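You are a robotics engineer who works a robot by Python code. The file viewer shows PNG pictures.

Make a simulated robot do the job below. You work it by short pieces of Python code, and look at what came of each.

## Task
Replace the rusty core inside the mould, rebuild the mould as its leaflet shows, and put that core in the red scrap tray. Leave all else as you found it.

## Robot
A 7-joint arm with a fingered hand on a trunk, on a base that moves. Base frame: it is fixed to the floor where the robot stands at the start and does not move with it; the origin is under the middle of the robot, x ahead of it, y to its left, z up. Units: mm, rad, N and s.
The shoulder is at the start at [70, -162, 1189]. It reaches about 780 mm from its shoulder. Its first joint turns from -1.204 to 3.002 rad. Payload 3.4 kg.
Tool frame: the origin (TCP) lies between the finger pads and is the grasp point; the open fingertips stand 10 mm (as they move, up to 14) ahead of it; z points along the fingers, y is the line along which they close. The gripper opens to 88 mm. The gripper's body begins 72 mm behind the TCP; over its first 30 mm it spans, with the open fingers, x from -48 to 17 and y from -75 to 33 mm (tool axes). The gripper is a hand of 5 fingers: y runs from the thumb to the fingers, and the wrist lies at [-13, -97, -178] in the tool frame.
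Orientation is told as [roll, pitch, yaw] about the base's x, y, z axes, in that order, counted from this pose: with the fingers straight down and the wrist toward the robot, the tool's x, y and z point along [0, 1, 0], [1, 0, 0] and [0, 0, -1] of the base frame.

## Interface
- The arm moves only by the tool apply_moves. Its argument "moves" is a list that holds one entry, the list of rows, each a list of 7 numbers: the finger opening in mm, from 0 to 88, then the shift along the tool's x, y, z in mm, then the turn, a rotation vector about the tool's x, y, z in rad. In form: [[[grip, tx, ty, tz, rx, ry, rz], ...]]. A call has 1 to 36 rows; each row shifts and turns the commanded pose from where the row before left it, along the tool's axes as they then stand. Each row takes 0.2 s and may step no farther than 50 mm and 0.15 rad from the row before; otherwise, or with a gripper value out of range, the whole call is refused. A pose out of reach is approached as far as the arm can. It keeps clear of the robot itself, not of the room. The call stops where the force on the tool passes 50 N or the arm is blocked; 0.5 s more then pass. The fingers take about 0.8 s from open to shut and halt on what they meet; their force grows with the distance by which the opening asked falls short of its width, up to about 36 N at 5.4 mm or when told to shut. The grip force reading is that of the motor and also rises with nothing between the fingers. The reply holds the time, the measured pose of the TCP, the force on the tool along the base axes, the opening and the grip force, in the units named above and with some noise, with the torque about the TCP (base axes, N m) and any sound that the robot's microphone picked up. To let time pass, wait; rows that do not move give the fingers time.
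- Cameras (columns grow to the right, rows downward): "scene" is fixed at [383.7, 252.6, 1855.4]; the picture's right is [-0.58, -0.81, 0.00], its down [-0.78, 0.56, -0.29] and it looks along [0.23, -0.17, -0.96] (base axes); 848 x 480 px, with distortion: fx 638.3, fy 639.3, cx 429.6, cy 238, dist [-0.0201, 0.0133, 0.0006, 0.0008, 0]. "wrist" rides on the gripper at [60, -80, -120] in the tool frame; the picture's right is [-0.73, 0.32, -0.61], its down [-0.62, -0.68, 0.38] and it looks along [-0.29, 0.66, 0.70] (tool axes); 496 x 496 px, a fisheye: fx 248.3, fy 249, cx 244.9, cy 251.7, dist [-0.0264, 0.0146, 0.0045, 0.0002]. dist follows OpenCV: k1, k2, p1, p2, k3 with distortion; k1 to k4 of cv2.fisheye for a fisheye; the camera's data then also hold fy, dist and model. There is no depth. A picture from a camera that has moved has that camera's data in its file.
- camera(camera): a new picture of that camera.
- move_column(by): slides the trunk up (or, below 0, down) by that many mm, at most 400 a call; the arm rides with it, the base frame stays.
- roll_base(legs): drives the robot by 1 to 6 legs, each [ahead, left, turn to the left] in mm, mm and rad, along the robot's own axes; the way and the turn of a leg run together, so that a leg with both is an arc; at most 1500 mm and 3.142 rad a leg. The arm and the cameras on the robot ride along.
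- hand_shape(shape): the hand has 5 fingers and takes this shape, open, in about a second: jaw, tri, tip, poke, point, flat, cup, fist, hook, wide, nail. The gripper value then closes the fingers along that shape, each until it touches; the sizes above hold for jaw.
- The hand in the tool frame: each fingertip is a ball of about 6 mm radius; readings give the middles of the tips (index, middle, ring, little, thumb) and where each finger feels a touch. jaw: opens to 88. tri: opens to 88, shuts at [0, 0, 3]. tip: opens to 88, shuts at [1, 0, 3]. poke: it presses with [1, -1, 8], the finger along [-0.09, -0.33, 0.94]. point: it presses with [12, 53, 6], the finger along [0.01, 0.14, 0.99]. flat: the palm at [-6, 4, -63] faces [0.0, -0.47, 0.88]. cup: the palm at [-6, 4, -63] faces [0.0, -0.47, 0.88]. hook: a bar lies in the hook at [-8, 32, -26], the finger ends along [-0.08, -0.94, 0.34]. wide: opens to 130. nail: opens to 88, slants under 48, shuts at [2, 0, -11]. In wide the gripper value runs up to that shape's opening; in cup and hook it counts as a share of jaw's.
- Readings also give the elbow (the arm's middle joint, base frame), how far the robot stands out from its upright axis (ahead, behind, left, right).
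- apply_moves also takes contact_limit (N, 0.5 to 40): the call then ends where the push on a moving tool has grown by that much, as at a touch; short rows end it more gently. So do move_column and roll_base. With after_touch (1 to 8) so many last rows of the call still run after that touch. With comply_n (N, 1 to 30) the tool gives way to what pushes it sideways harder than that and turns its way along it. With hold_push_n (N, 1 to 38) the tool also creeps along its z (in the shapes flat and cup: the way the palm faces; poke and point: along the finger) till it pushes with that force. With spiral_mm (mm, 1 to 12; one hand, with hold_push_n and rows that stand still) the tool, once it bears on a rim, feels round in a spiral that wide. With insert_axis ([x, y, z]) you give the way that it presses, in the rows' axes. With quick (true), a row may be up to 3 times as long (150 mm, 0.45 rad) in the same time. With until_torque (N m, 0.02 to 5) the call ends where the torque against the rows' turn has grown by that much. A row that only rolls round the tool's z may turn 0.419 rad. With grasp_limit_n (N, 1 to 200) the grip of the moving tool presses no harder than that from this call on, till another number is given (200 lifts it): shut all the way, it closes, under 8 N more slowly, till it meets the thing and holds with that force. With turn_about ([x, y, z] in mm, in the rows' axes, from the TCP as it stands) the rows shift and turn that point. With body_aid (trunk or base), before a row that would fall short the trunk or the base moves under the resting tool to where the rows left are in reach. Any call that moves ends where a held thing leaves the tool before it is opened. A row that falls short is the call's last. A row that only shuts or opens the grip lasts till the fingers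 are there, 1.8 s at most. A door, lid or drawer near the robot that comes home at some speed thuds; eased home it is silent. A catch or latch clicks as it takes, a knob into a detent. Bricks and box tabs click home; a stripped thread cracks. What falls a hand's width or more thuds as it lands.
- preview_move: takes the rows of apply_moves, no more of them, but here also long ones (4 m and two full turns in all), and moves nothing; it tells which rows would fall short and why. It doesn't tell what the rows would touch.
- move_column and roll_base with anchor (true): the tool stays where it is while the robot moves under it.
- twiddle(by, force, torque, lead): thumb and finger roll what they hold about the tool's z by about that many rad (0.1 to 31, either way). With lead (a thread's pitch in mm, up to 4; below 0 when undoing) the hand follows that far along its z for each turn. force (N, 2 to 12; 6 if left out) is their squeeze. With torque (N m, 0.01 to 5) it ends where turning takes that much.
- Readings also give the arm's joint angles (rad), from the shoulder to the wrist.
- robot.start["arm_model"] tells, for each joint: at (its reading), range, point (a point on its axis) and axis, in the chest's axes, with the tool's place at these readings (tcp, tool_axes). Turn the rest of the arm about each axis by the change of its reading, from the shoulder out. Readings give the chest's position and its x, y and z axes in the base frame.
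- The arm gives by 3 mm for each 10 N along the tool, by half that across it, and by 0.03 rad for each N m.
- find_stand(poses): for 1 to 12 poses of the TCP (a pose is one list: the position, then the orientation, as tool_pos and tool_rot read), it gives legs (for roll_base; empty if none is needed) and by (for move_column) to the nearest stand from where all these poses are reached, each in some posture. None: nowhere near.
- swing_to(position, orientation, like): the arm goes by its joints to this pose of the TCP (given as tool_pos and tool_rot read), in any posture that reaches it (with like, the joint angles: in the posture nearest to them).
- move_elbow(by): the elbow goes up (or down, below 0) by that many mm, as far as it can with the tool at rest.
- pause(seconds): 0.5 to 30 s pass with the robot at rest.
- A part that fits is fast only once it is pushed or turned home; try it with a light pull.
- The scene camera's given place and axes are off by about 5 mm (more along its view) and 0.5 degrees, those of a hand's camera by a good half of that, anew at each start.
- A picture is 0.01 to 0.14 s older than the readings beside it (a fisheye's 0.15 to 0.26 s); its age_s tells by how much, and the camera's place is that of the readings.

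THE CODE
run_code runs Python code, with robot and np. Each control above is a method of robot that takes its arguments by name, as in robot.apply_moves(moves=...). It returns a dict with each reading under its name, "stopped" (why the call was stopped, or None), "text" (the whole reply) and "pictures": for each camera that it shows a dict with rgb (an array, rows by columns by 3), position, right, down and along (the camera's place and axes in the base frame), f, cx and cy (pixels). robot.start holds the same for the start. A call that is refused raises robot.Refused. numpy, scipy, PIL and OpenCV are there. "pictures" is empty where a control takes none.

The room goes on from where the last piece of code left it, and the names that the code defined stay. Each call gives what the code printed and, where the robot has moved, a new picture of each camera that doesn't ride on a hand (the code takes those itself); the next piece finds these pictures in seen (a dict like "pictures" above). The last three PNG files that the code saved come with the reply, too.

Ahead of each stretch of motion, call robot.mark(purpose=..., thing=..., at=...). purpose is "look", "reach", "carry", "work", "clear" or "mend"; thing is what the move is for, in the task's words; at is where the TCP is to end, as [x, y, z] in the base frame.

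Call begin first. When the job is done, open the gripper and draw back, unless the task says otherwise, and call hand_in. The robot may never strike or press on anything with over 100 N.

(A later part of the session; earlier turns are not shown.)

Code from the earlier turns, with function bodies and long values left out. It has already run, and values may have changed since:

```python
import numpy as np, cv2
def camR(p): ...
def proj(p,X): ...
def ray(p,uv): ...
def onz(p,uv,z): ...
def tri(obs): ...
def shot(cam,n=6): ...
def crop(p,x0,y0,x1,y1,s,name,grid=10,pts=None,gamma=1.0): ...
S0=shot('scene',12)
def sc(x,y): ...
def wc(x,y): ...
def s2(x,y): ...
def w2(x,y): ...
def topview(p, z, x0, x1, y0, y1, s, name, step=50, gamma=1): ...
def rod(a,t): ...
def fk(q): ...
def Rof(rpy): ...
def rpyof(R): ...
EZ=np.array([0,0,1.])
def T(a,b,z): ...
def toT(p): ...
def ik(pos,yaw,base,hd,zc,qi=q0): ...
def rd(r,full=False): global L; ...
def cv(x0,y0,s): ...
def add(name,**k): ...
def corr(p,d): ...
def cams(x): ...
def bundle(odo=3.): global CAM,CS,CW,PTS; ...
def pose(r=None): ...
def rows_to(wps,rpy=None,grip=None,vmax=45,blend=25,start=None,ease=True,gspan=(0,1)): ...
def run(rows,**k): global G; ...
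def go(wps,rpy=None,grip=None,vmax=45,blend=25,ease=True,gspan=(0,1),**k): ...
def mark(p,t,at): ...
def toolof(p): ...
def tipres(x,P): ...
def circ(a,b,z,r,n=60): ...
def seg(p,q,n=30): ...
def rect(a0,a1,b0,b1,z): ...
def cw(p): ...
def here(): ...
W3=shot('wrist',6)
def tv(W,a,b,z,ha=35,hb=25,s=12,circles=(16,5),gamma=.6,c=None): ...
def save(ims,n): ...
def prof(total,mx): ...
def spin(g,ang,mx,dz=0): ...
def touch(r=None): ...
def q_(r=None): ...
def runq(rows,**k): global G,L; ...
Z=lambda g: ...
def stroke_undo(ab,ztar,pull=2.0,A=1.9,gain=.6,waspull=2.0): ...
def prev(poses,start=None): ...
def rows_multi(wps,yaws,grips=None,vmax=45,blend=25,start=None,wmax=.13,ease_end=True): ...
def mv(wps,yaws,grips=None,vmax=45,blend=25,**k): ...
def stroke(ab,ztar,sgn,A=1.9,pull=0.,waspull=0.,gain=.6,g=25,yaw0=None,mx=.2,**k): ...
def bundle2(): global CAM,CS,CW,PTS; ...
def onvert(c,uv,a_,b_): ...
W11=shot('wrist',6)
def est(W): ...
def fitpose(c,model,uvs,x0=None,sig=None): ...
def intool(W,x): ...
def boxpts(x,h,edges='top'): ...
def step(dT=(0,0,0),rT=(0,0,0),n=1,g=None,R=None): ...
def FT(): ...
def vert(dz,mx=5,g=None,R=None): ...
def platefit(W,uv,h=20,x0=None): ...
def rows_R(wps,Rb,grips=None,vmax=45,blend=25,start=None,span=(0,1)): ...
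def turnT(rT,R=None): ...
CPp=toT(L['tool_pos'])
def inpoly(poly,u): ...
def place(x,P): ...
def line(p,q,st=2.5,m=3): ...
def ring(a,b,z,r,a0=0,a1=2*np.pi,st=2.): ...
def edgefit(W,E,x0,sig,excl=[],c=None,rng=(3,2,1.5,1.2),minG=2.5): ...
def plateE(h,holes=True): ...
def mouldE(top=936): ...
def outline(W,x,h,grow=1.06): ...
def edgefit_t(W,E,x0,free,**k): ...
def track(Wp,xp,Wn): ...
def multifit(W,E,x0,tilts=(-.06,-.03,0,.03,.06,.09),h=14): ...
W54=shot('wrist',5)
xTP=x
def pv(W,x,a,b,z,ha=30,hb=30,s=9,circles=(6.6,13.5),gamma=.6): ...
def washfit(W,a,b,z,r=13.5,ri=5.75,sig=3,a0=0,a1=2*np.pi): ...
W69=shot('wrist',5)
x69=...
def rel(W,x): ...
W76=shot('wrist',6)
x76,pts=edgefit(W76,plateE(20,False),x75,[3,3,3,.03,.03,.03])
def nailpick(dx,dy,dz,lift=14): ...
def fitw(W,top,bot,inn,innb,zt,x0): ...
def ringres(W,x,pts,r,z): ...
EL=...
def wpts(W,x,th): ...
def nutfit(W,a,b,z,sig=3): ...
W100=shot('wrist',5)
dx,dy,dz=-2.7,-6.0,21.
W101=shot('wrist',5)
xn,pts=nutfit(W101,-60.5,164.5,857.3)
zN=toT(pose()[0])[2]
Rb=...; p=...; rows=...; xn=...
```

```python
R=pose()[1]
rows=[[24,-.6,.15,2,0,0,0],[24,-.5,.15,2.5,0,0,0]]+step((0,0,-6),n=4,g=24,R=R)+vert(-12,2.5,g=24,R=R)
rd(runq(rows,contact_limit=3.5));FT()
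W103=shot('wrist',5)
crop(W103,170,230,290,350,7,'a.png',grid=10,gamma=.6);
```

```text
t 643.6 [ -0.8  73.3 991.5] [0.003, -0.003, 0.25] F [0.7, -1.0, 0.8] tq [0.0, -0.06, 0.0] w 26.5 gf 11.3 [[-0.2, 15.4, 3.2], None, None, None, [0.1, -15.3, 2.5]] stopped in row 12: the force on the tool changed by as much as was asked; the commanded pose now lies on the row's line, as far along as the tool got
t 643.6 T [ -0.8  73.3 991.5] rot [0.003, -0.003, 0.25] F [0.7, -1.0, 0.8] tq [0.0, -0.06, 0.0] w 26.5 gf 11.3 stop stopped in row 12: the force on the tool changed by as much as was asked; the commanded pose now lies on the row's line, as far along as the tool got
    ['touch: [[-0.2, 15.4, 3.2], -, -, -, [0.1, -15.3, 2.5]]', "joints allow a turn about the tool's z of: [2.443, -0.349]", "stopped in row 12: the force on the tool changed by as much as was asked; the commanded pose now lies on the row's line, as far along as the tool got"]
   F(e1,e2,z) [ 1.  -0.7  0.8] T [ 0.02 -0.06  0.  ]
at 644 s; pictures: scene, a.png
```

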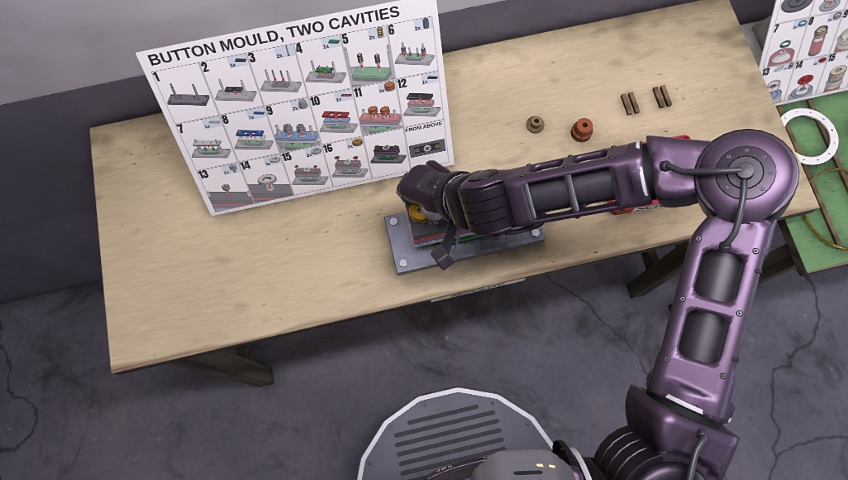

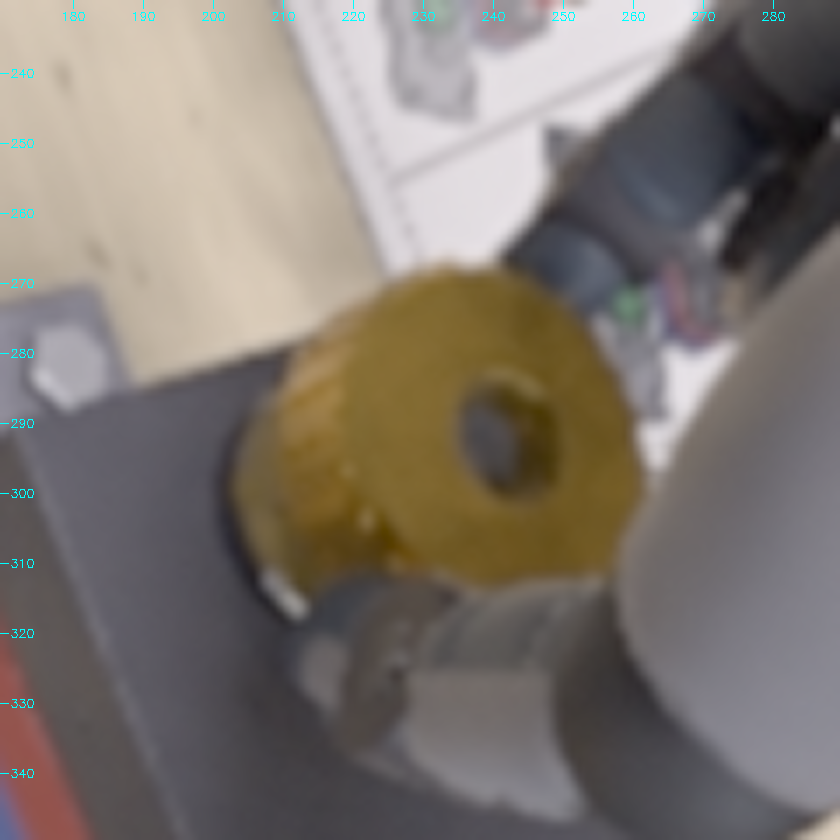

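```python
mark('work','left nut',T(-1.2,73.8,985))
rd(runq(spin(24,2.1,.2,dz=.7),until_torque=.15));FT()
ABL=(-1.2,73.8)
zt=990.8
if not L['stopped']:
  for i in range(3):
    zt-=.5
    stroke(ABL,zt,+1,A=2.1,g=22,yaw0=.25,mx=.26,until_torque=.15,grasp_limit_n=14);FT()
    if L['stopped']: print(L['stopped']);break
W104=shot('wrist',5)
crop(W104,170,230,290,350,7,'a.png',grid=10,gamma=.6);
```

```text
t 646.5 [ -0.6  73.6 991.1] [0.004, 0.003, -1.85] F [-0.4, 2.4, -0.4] tq [0.0, 0.01, 0.02] w 26.8 gf 11.7 [[0.2, 14.8, 2.3], None, None, None, [-0.3, -15.9, 1.8]] None
t 646.5 T [ -0.6  73.6 991.1] rot [0.004, 0.003, -1.85] F [-0.4, 2.4, -0.4] tq [0.0, 0.01, 0.02] w 26.8 gf 11.7 stop None
    ['touch: [[0.2, 14.8, 2.3], -, -, -, [-0.3, -15.9, 1.8]]', "joints allow a turn about the tool's z of: [0.349, -2.269]"]
   F(e1,e2,z) [-1.3  2.1 -0.4] T [-0.    0.01  0.02]
t 653.3 [ -1.3  73.1 989. ] [0.001, 0.0, -1.843] F [-0.1, 0.4, 4.0] tq [-0.03, 0.01, 0.04] w 25.6 gf 14.0 [[1.1, 14.4, 3.0], None, None, None, [0.0, -15.7, 1.7]] None
   F(e1,e2,z) [-0.2  0.3  4. ] T [-0.03 -0.    0.04]
t 659.9 [ -2.   74.3 988.5] [-0.002, -0.001, -1.849] F [0.2, -0.2, -0.3] tq [0.02, 0.02, 0.01] w 24.8 gf 14.4 [[0.5, 16.1, 3.0], None, None, None, [0.2, -14.8, 2.5]] None
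   F(e1,e2,z) [ 0.3 -0.1 -0.3] T [0.01 0.03 0.01]
t 666.2 [ -1.2  72.4 989.7] [0.0, -0.002, -1.856] F [-2.6, 2.0, 0.1] tq [0.0, -0.02, 0.03] w 24.4 gf 13.9 [[-0.5, 15.0, 2.2], None, None, None, [-1.0, -16.0, 1.9]] None
   F(e1,e2,z) [-3.2  0.9  0.1] T [ 0.01 -0.02  0.03]
at 666 s; pictures: scene, a.png
```

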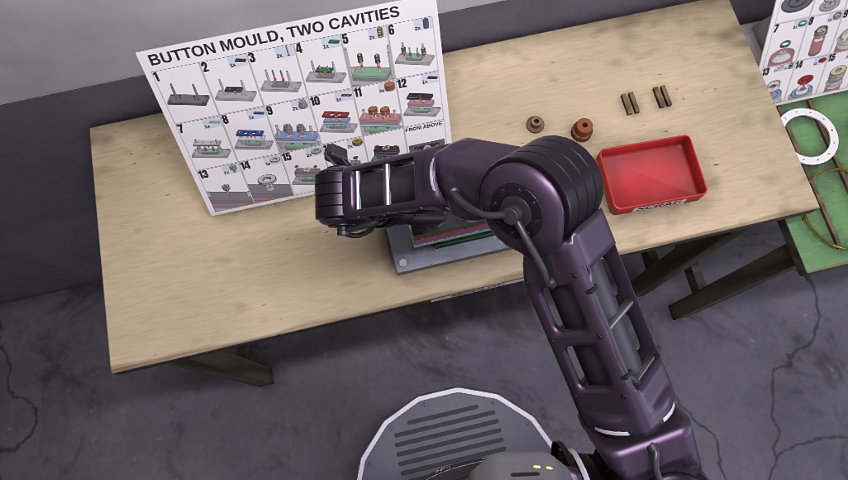

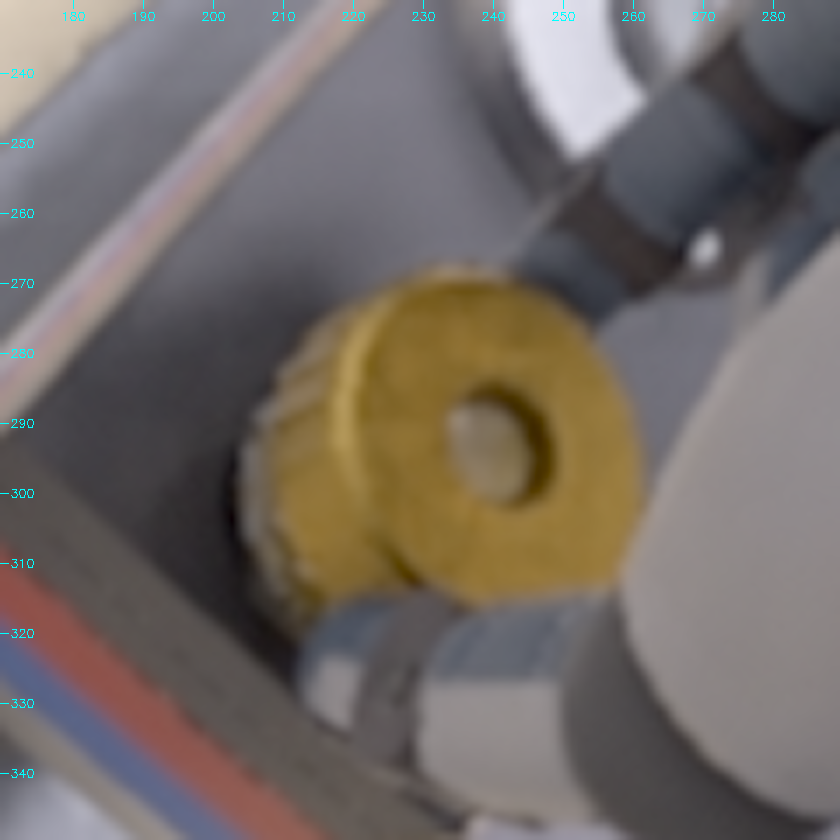

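```python
for i in range(11):
    zt=max(zt-.5,985.6)
    stroke(ABL,zt,+1,A=2.1,g=22,yaw0=.25,mx=.26,until_torque=.15,grasp_limit_n=14);FT()
    if L['stopped']: print(L['stopped']);break
W105=shot('wrist',5)
crop(W105,170,230,290,350,7,'a.png',grid=10,gamma=.6);
```

```text
t 672.5 [ -2.7  73.7 987.2] [0.001, 0.004, -1.851] F [-2.2, 1.2, 0.8] tq [-0.02, 0.03, 0.06] w 24.4 gf 13.5 [[-0.9, 15.7, 3.4], None, None, None, [1.0, -15.7, 1.6]] None
   F(e1,e2,z) [-2.5  0.3  0.8] T [-0.03  0.02  0.06]
t 678.7 [ -3.   73.6 986.9] [0.005, -0.008, -1.848] F [-3.6, -0.2, 3.7] tq [0.03, 0.04, 0.07] w 24.9 gf 14.0 [[1.4, 14.7, 3.3], None, None, None, [-0.4, -15.9, 1.8]] None
   F(e1,e2,z) [-3.2 -1.6  3.7] T [0.01 0.05 0.07]
t 685.2 [ -0.3  72.3 987.3] [0.001, 0.001, -1.847] F [-4.6, -3.4, 0.8] tq [-0.04, 0.03, 0.01] w 23.7 gf 13.8 [[0.7, 13.8, 3.0], None, None, None, [-1.0, -16.5, 2.2]] None
   F(e1,e2,z) [-2.9 -4.9  0.8] T [-0.05  0.01  0.01]
t 691.6 [ -0.   73.9 985.4] [0.003, -0.002, -1.856] F [-2.3, -2.7, -0.1] tq [-0.04, 0.01, -0.01] w 26.0 gf 14.3 [[0.9, 16.1, 3.2], None, None, None, [-1.2, -15.3, 2.4]] None
   F(e1,e2,z) [-1.1 -3.4 -0.1] T [-0.04 -0.01 -0.01]
t 697.6 [  0.2  74.4 985.8] [-0.001, -0.001, -1.849] F [-2.5, -0.9, 0.2] tq [-0.02, 0.04, 0.06] w 25.7 gf 13.9 [[0.5, 15.6, 1.9], None, None, None, [-0.2, -15.0, 1.7]] None
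   F(e1,e2,z) [-2.  -1.8  0.2] T [-0.03  0.03  0.06]
t 703.8 [  0.3  73.9 985.8] [0.001, 0.003, -1.85] F [0.7, -3.8, 1.1] tq [-0.05, 0.02, 0.01] w 25.6 gf 14.2 [[-1.0, 15.6, 2.4], None, None, None, [1.3, -15.2, 2.0]] None
   F(e1,e2,z) [ 2.1 -3.2  1.1] T [-0.05 -0.    0.01]
t 709.8 [ -0.9  73.7 984.7] [-0.001, 0.004, -1.853] F [1.2, -1.9, 2.2] tq [-0.03, 0.01, 0.01] w 26.4 gf 13.9 [[0.3, 15.9, 3.5], None, None, None, [-0.1, -15.5, 1.6]] None
   F(e1,e2,z) [ 1.8 -1.3  2.2] T [-0.03 -0.    0.01]
t 715.8 [ -0.3  73.7 983.9] [-0.005, -0.002, -1.85] F [3.0, -3.0, 1.1] tq [-0.01, -0.02, 0.01] w 25.6 gf 14.0 [[0.7, 15.7, 2.9], None, None, None, [1.2, -14.2, 1.9]] None
   F(e1,e2,z) [ 3.9 -1.6  1.1] T [-0.   -0.02  0.01]
t 722.3 [ -1.1  74.4 985.3] [0.002, -0.005, -1.253] F [-0.5, 0.2, -0.3] tq [0.0, 0.03, 0.25] w 24.9 gf 14.4 [[-0.1, 15.9, 3.0], None, None, None, [-1.6, -14.7, 1.7]] stopped in row 18: the torque grew by the amount asked; the commanded pose is now the measured one
   F(e1,e2,z) [-0.5 -0.  -0.3] T [-0.01  0.03  0.25]
stopped in row 18: the torque grew by the amount asked; the commanded pose is now the measured one
at 722 s; pictures: scene, a.png
```

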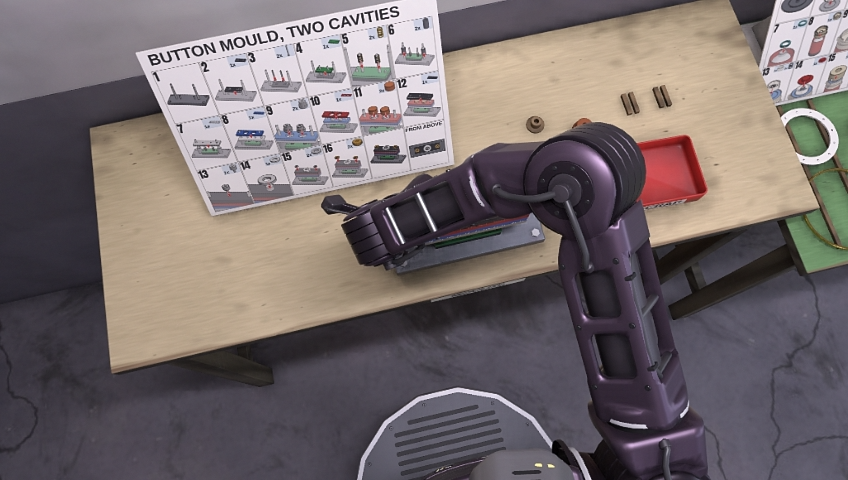

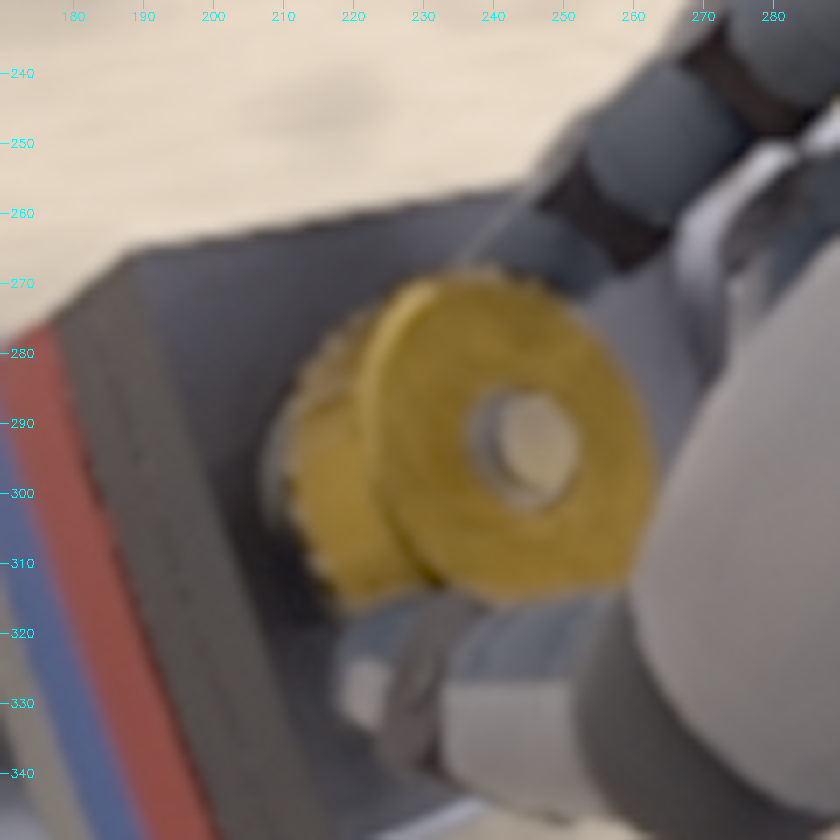

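```python
rows=[Z(12)]+[[12,0,0,0,0,0,.035]]*7
rd(runq(rows,until_torque=.13,grasp_limit_n=22));FT()
W106=shot('wrist',5)
save([crop(W3,190,250,280,340,5,None,grid=10,gamma=.6),crop(W105,190,250,280,340,5,None,grid=10,gamma=.6),crop(W106,190,250,280,340,5,None,grid=10,gamma=.6)],'a.png')
print(CPp)
prev([(T(-1,74,1030),-1.3),(T(60,-100,1030),-.8),(T(123.8,-242.2,1000),-.42),(T(123.8,-242.2,869),-.42),(T(123.8,-242.2,920),-.42),(T(25,-328,920),-.42),(T(25,-328,872),-.42)])
```

```text
t 725.8 [  7.1  66.6 984.3] [0.009, -0.012, -1.434] F [4.7, -9.7, -0.8] tq [0.0, 0.02, 0.03] w 15.0 gf 21.6 [[1.4, 6.9, -0.2], None, None, None, None] stopped in row 7: the held thing left the tool; the commanded pose is now the measured one
t 725.8 T [  7.1  66.6 984.3] rot [0.009, -0.012, -1.434] F [4.7, -9.7, -0.8] tq [0.0, 0.02, 0.03] w 15.0 gf 21.6 stop stopped in row 7: the held thing left the tool; the commanded pose is now the measured one
    ['touch: [[1.4, 6.9, -0.2], -, -, -, -]', "joints allow a turn about the tool's z of: [0.698, -1.92]", 'stopped in row 7: the held thing left the tool; the commanded pose is now the measured one']
   F(e1,e2,z) [ 8.1 -7.2 -0.8] T [-0.01  0.02  0.03]
[ 123.77415256 -242.16054418  869.1       ]
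every row is in reach
at 726 s; pictures: scene, a.png
```

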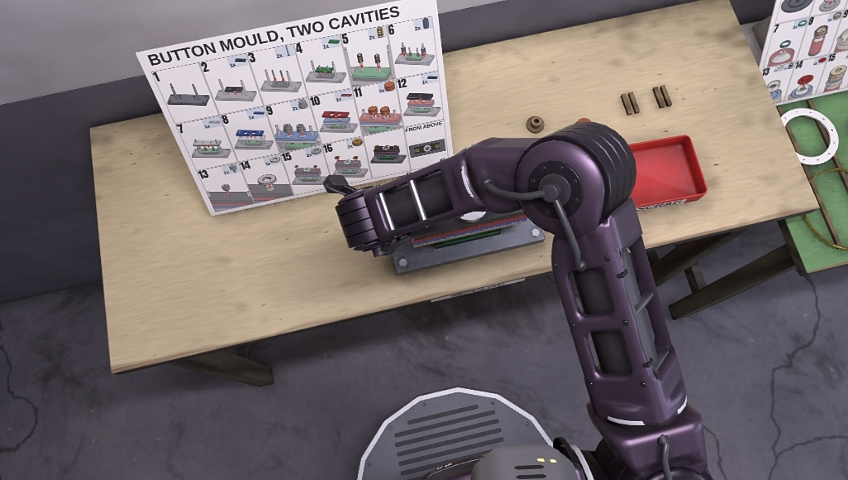

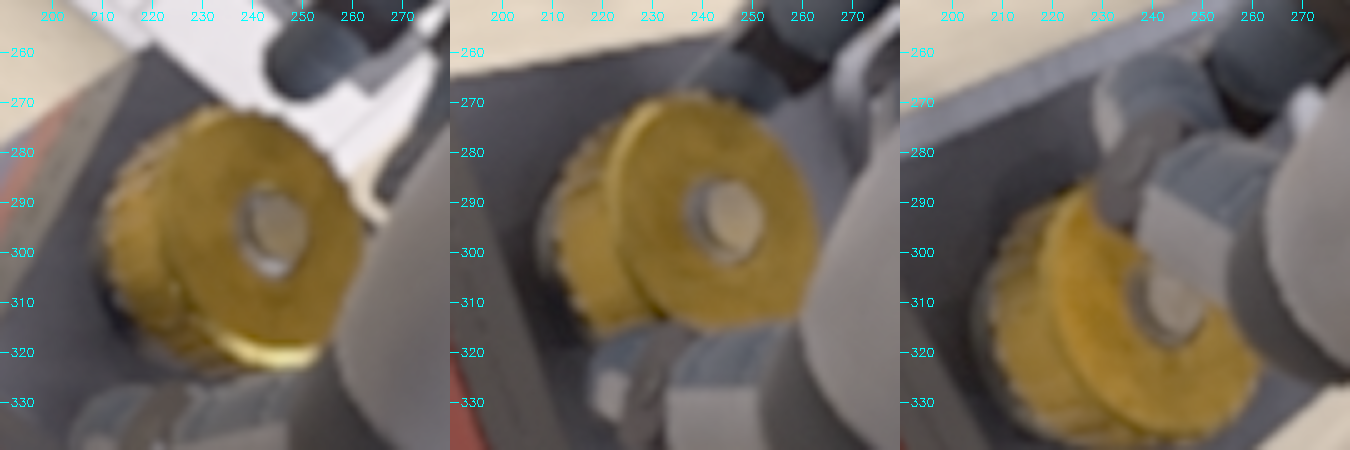

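```python
print(L['text'])
print('nut in tool',intool(W106,[-1.5,74.6,991]), 'ring in tool',intool(W106,[-1.5,2.3,980]))
crop(W106,140,180,360,400,4,'a.png',grid=20,gamma=.6);
```

```text
time_s: 725.8
tool_pos: [641.5, 81.3, 984.3]
tool_rot: [0.009, -0.012, -1.434]
contact_force: [4.7, -9.7, -0.8]
torque: [0.0, 0.02, 0.03]
width: 15.0
gripper_force: 21.6
shape: tip
fingertips: [[1.0, 9.0, 1.9], [-7.0, -1.6, -50.1], [-21.1, -3.7, -54.7], [-30.9, -3.4, -60.5], [9.2, 10.1, -7.0]]
touch: [[1.4, 6.9, -0.2], -, -, -, -]
joint angles: [2.094, -0.019, -2.313, 1.78, -1.484, 1.361, -0.511]
elbow: [479.1, 30.0, 1333.2]
joints allow a turn about the tool's z of: [0.698, -1.92]
trunk travel left (down, up): [-679.0, 261.0]
robot x, y, heading: [212.9, 289.0, -0.4]
stands out: [508.0, 261.0, 261.0, 261.0]
chest position: [216.0, 284.9, 1193.2]
chest axes: [[0.9207, -0.3903, -0.0031], [0.3903, 0.9207, 0.0024], [0.0019, -0.0034, 1.0]]
stopped in row 7: the held thing left the tool; the commanded pose is now the measured one
nut in tool [ -1.29 -11.68  -8.  ] ring in tool [-38.05  50.51   3.37]
at 726 s; pictures: a.png
```

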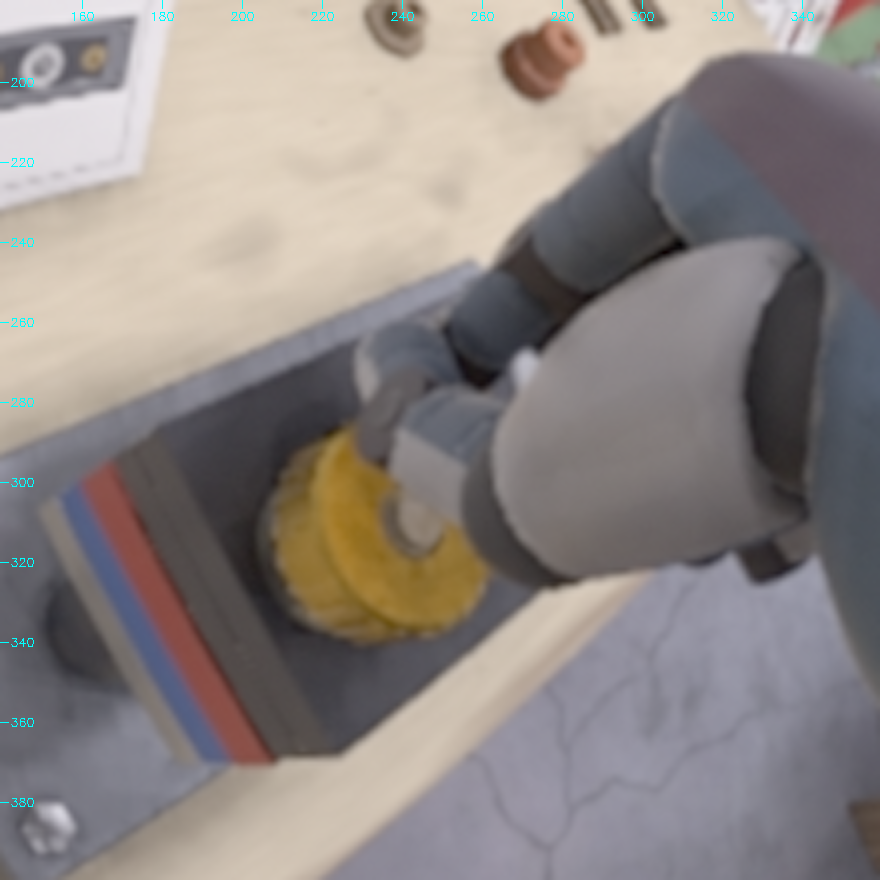

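```python
mark('clear','left nut',T(9,62,1030))
rd(runq([[12,0,3.5,-.5,0,0,0],[12,0,2.5,-3,0,0,0],[12,0,0,-9,0,0,0],[12,0,0,-14,0,0,0]]));FT()
mark('reach','rusty core',T(123.8,-242.2,869))
p=pose()[0];Rb=Rof([0,0,-.42])
rows=rows_R([p+EZ*22,T(55,-120,1035),T(123.8,-242.2,985),T(123.8,-242.2,925)],Rb,grips=[20,50,60,60],vmax=45,blend=[12,35,25],span=(.05,.8))
rd(runq(rows))
rd(robot.hand_shape(shape='jaw'));G=88
W107=shot('wrist',5)
S107=shot('scene',8)
crop(W107,140,200,340,400,4,'a.png',grid=20,gamma=.7,pts=proj(cw(W107),np.array(circ(125,-242,841.7,15,30))));
save([crop(S0,375,165,555,285,4,None,grid=0,gamma=.8),crop(S107,375,165,555,285,4,None,grid=0,gamma=.8)],'b.png')
```

```text
t 727.0 [   3.9   66.9 1000.7] [0.019, -0.007, -1.43] F [-0.7, 2.5, 24.3] tq [0.25, -0.01, -0.02] w 12.7 gf 0.0 [None, None, None, None, [1.2, -9.5, 8.2]] stopped in row 4: the held thing left the tool; the commanded pose is now the measured one
t 727.0 T [   3.9   66.9 1000.7] rot [0.019, -0.007, -1.43] F [-0.7, 2.5, 24.3] tq [0.25, -0.01, -0.02] w 12.7 gf 0.0 stop stopped in row 4: the held thing left the tool; the commanded pose is now the measured one
    ['touch: [-, -, -, -, [1.2, -9.5, 8.2]]', "joints allow a turn about the tool's z of: [0.698, -1.745]", 'stopped in row 4: the held thing left the tool; the commanded pose is now the measured one']
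   F(e1,e2,z) [-1.6  2.  24.3] T [ 0.23  0.09 -0.02]
t 730.2 [ 126.2 -248.8  914.1] [-0.005, 0.007, -0.421] F [0.0, 0.1, 0.7] tq [0.0, 0.01, 0.0] w 59.1 gf 0.0 None None
t 730.2 T [ 126.2 -248.8  914.1] rot [-0.005, 0.007, -0.421] F [0.0, 0.1, 0.7] tq [0.0, 0.01, 0.0] w 59.1 gf 0.0 stop None
    ["joints allow a turn about the tool's z of: [1.745, 0.0]"]
t 731.1 T [ 126.3 -248.8  914.3] rot [-0.005, 0.007, -0.422] F [-0.5, -0.5, -0.4] tq [0.01, 0.0, 0.0] w 78.1 gf 0.0 stop None
at 734 s; pictures: scene, a.png, b.png
```

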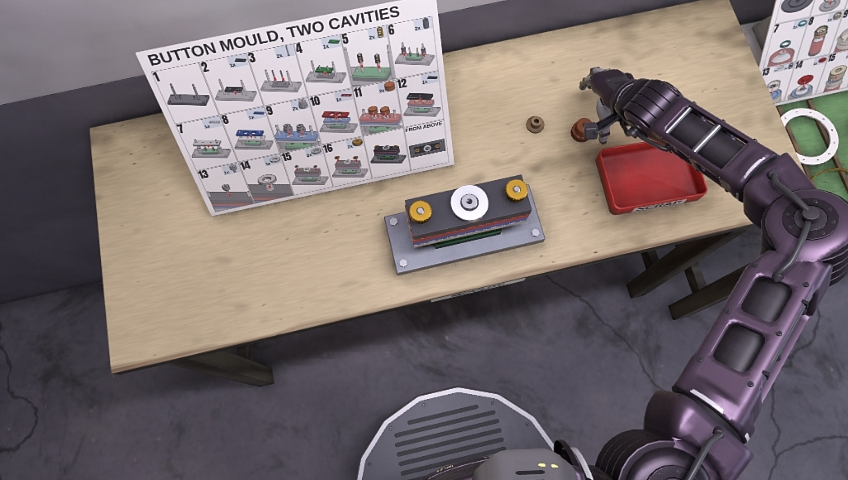

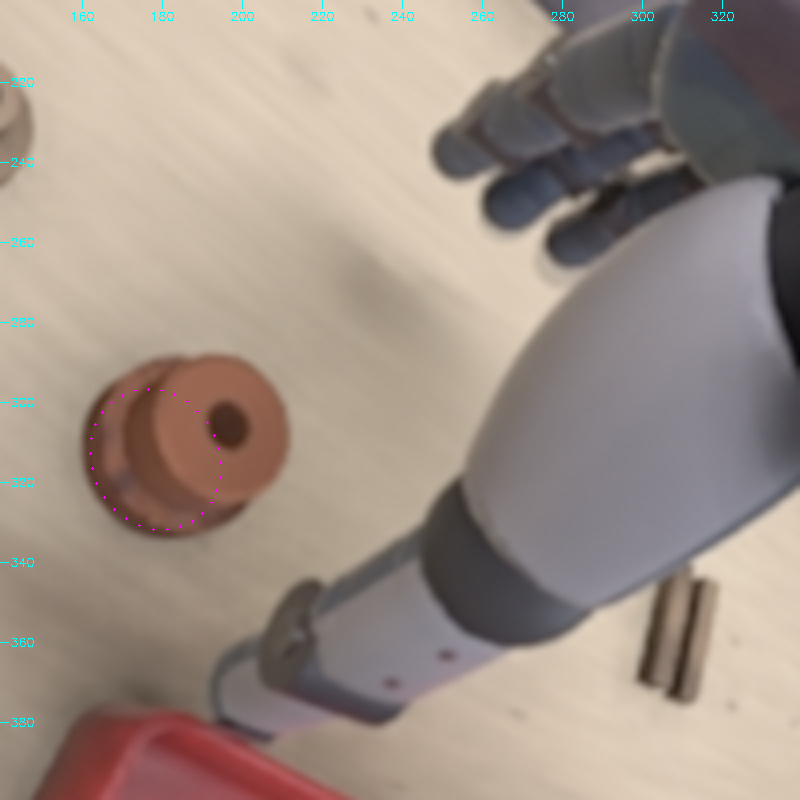

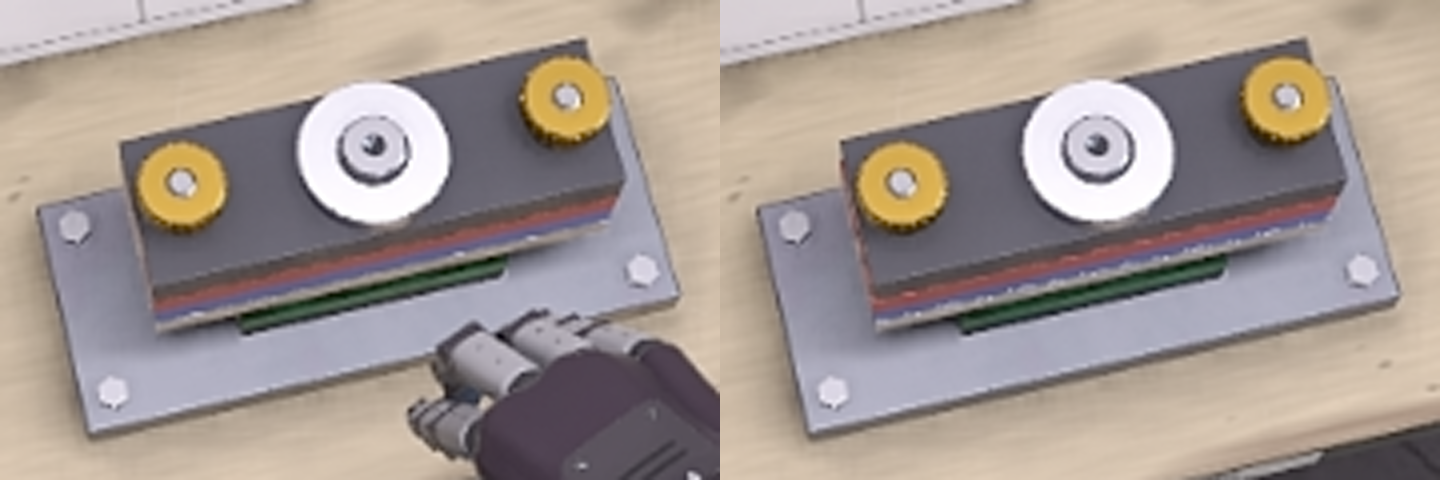

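```python
def ringcheck(W,xp0,name):
    xp,_=edgefit(W,plateE(20,False),xp0,[3,3,1,.004,.004,.03],rng=(4,3,2,1.5,1.2))
    return [pv(W,xp,0,0,z,ha=33,hb=33,s=6,circles=cs,gamma=.8) for z,cs in ((10,(27,)),(17,(12,3.5)))]
a=ringcheck(W11,[-1.5,2.3,969.8,0,0,0],'orig')
b=ringcheck(W54,xTP,'bench')
c_=ringcheck(W69,x69,'after')
d=ringcheck(W76,x76,'seated')
save(np.vstack([np.hstack([a[0],b[0],c_[0],d[0]]),np.hstack([a[1],b[1],c_[1],d[1]])]),'a.png')
save([crop(S0,445,180,495,230,14,None,grid=10,gamma=1.3),crop(S107,445,180,495,230,14,None,grid=10,gamma=1.3)],'b.png')
```

```text
fit [ -3.09   -0.384 972.861   0.048  -0.02    0.013] sd [0.052 0.091 0.126 0.002 0.003 0.001] n 185 rms 0.35
fit [-44.302 290.716 862.073  -0.007  -0.014  -0.007] sd [0.048 0.07  0.105 0.002 0.002 0.001] n 192 rms 0.24
fit [-42.391 291.148 861.986  -0.002  -0.009   0.033] sd [0.045 0.076 0.102 0.002 0.002 0.001] n 190 rms 0.26
fit [ -1.186   1.686 969.769  -0.012  -0.022  -0.008] sd [0.054 0.084 0.093 0.002 0.002 0.001] n 172 rms 0.3
at 734 s; pictures: a.png, b.png
```

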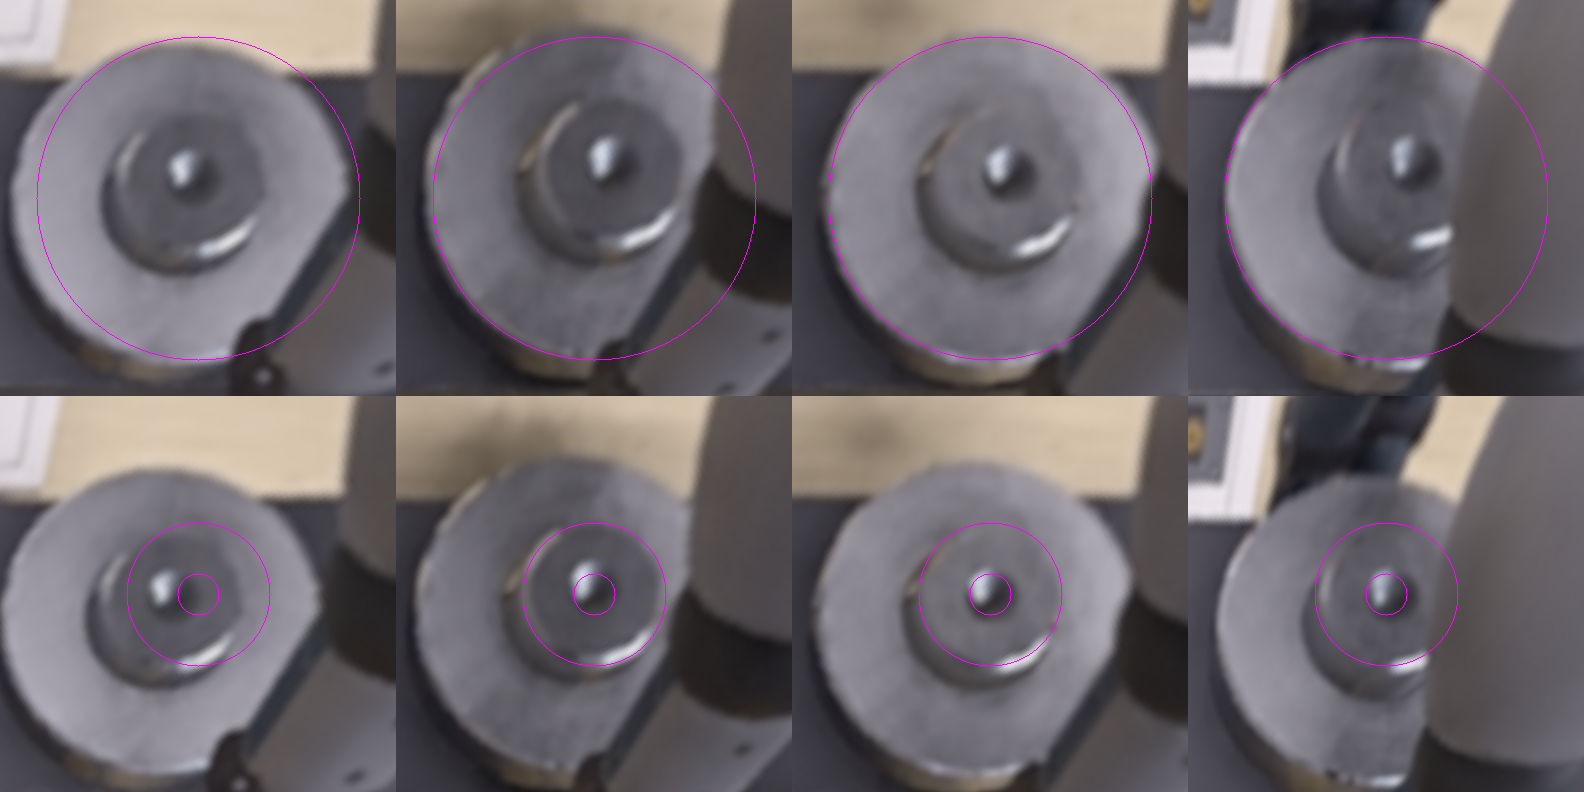

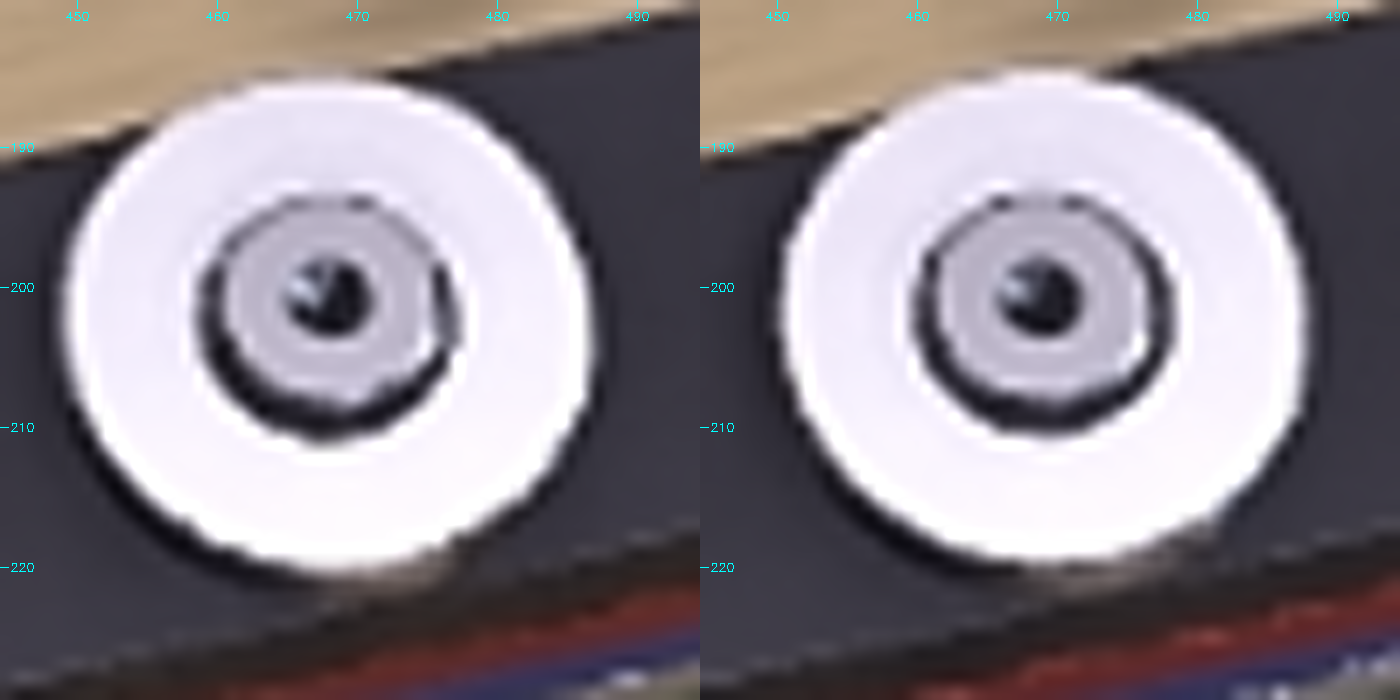

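```python
for z in (870,874,878):
    xc,pts=edgefit(W107,ring(0,0,0,13,st=1.2)+ring(0,0,0,4.2,st=1.2),[124.5,-242,z,0,0,0],[4,4,.01,1e-4,1e-4,1e-4],rng=(5,3,2,1.5,1.2));print(intool(W107,xc))
save([tv(W107,124,-242,z,ha=28,hb=28,s=8,circles=(13,18)) for z in (841.7,858,874)],'a.png')
for n in range(28,46):
    Wn=globals()['W%d'%n];q=toT(toolof(Wn)[0])
    if np.linalg.norm(q[:2]-CPp[:2])<15: print(n,q.round(1));Wc=Wn
crop(Wc,160,220,320,380,5,'b.png',grid=20,gamma=.7);
crop(S107,570,90,730,230,5,'c.png',grid=20,pts=proj(cw(S107),np.array([T(25,-328,845),T(25,-328,870),T(124,-242,842)])));
```

```text
fit [ 128.029 -243.428  870.001   -0.      -0.      -0.   ] sd [0.066 0.081 0.01  0.    0.    0.   ] n 66 rms 0.43
[ 4.74  1.35 44.42]
fit [ 125.914 -241.957  874.001   -0.      -0.      -0.   ] sd [0.073 0.071 0.01  0.    0.    0.   ] n 62 rms 0.41
[ 6.15 -0.82 40.43]
fit [ 123.798 -240.441  878.      -0.       0.       0.   ] sd [0.061 0.06  0.01  0.    0.    0.   ] n 67 rms 0.39
[ 7.6  -2.99 36.43]
37 [ 123.7 -241.2  869.3]
at 734 s; pictures: a.png, b.png, c.png
```

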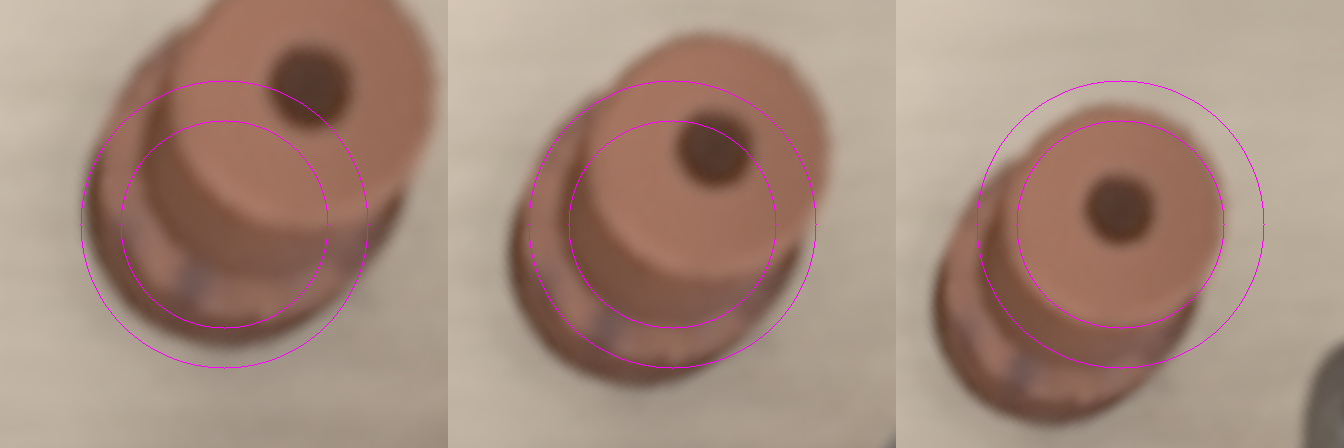

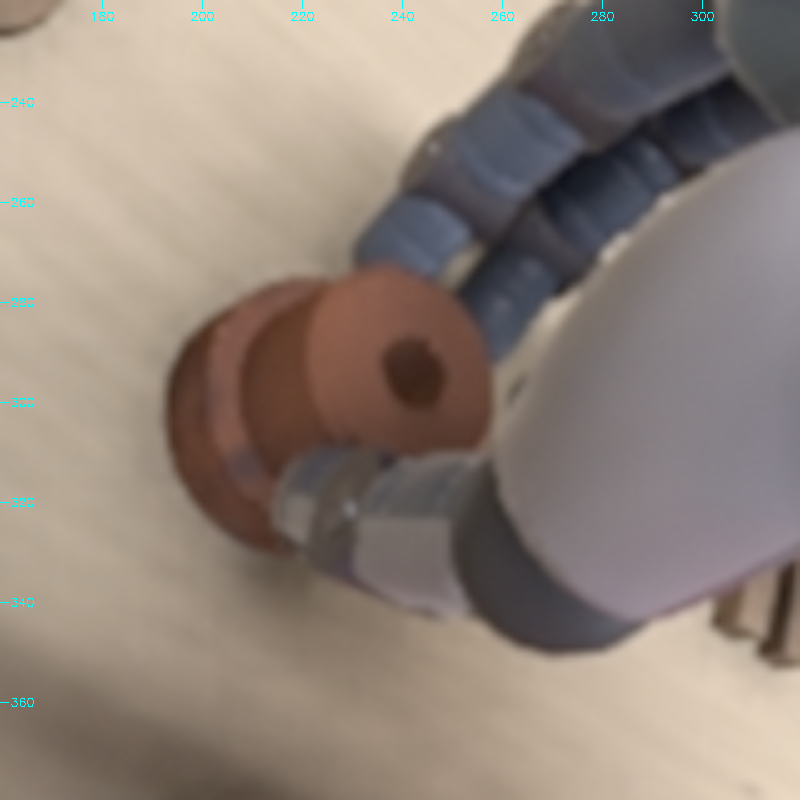

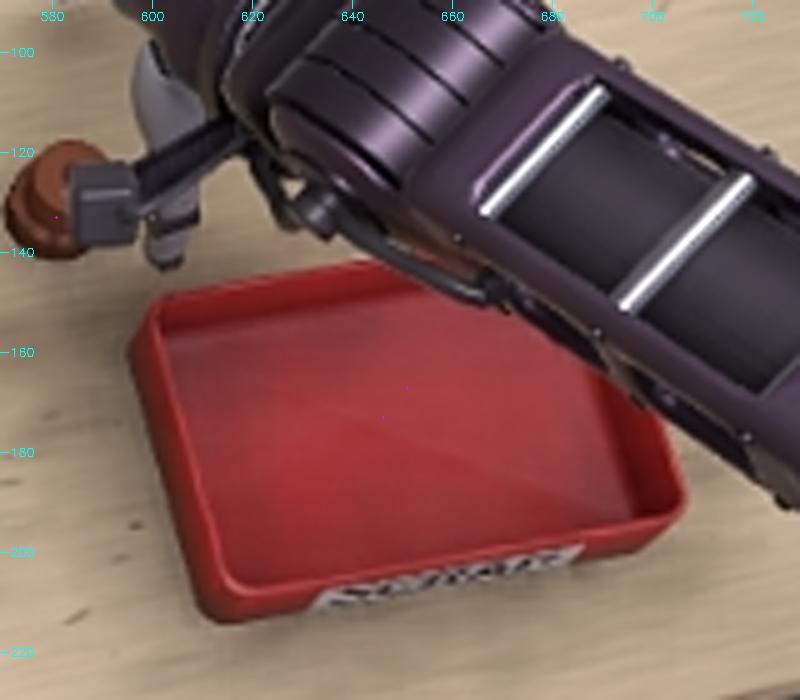

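```python
mark('reach','rusty core',T(125,-241.5,869))
dx,dy,dz=6.8,-1.,44.8
rows=[[66,dx*.3,dy*.3,dz*.08,0,0,0],[52,dx*.4,dy*.4,dz*.17,0,0,0],[44,dx*.3,dy*.3,dz*.22,0,0,0],[42,0,0,dz*.22,0,0,0],[42,0,0,dz*.17,0,0,0],[42,0,0,dz*.1,0,0,0],[42,0,0,dz*.04,0,0,0],Z(42)]
rd(runq(rows));FT()
W108=shot('wrist',4)
xc,pts=edgefit(W108,ring(0,0,0,13,st=1.2)+ring(0,0,0,4.2,st=1.2),[125.5,-242,874,0,0,0],[4,4,.01,1e-4,1e-4,1e-4],rng=(5,3,2,1.5,1.2));print(intool(W108,xc))
crop(W108,160,220,320,380,5,'a.png',grid=20,gamma=.7,pts=pts);
```

```text
t 735.7 [ 123.8 -239.4  871.5] [-0.006, -0.001, -0.42] F [-1.3, 0.7, 4.3] tq [-0.11, -0.11, 0.02] w 41.6 gf 0.0 [None, [-11.4, 38.2, -1.2], None, None, None] None
t 735.7 T [ 123.8 -239.4  871.5] rot [-0.006, -0.001, -0.42] F [-1.3, 0.7, 4.3] tq [-0.11, -0.11, 0.02] w 41.6 gf 0.0 stop None
    ['touch: [-, [-11.4, 38.2, -1.2], -, -, -]', "joints allow a turn about the tool's z of: [1.745, 0.0]"]
   F(e1,e2,z) [-1.5  0.1  4.3] T [-0.06 -0.14  0.02]
fit [ 126.498 -241.314  874.       0.       0.      -0.   ] sd [0.08  0.092 0.01  0.    0.    0.   ] n 40 rms 0.54
[-1.57  2.7  -3.74]
at 736 s; pictures: scene, a.png
```

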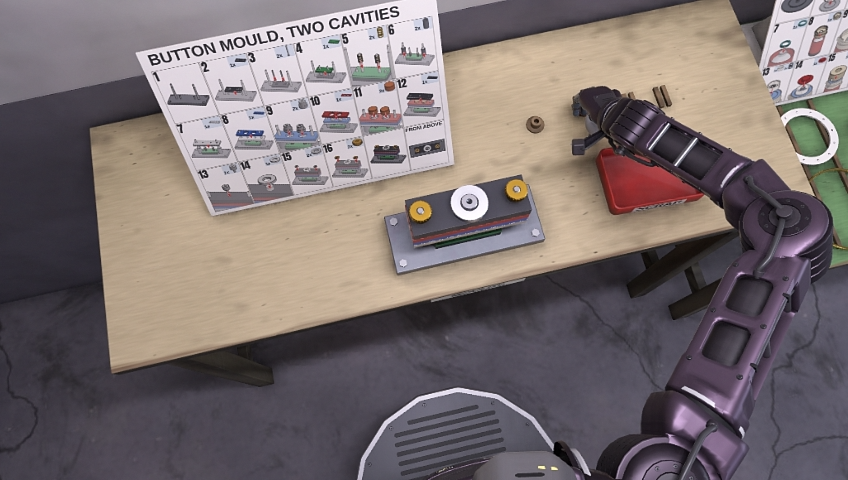

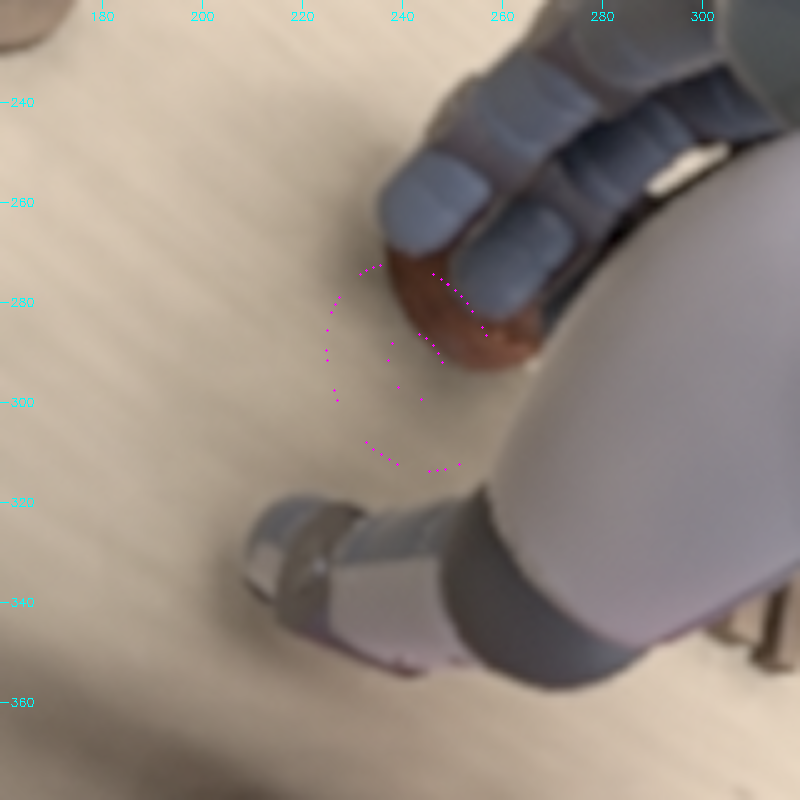

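```python
print(L['text'])
W109=shot('wrist',6);S109=shot('scene',8)
crop(W109,0,0,496,496,2,'a.png',grid=50,gamma=.7);
save([crop(S107,510,60,690,180,4,None,grid=20,gamma=.7),crop(S109,510,60,690,180,4,None,grid=20,gamma=.7)],'b.png')
crop(W109,215,225,305,315,10,'c.png',grid=10,gamma=.6);
c_=cw(W109)
for q in [(237,270),(240,282),(248,290),(257,293),(265,291)]: print(q,toT(onz(c_,q,841.7)).round(1))
```

```text
time_s: 735.7
tool_pos: [632.1, -246.1, 871.5]
tool_rot: [-0.006, -0.001, -0.42]
contact_force: [-1.3, 0.7, 4.3]
torque: [-0.11, -0.11, 0.02]
width: 41.6
gripper_force: 0.0
shape: jaw
fingertips: [[4.7, 27.0, 3.1], [-9.4, 26.0, 2.9], [-22.6, 26.7, -0.2], [-35.6, 29.4, -9.8], [0.0, -26.7, 2.5]]
touch: [-, [-11.4, 38.2, -1.2], -, -, -]
joint angles: [1.59, 0.911, -2.157, 1.328, -1.944, 0.473, -2.34]
elbow: [314.9, -181.2, 1182.8]
joints allow a turn about the tool's z of: [1.745, 0.0]
trunk travel left (down, up): [-680.0, 260.0]
robot x, y, heading: [212.9, 289.0, -0.4]
stands out: [651.0, 261.0, 261.0, 464.0]
chest position: [211.6, 286.7, 1194.0]
chest axes: [[0.9206, -0.3904, 0.0], [0.3904, 0.9206, 0.0017], [-0.0007, -0.0016, 1.0]]
(237, 270) [ 163.1 -246.5  841.7]
(240, 282) [ 155.5 -252.9  841.7]
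(248, 290) [ 154.1 -262.2  841.7]
(257, 293) [ 157.1 -271.   841.7]
(265, 291) [ 163.9 -277.9  841.7]
at 736 s; pictures: a.png, b.png, c.png
```

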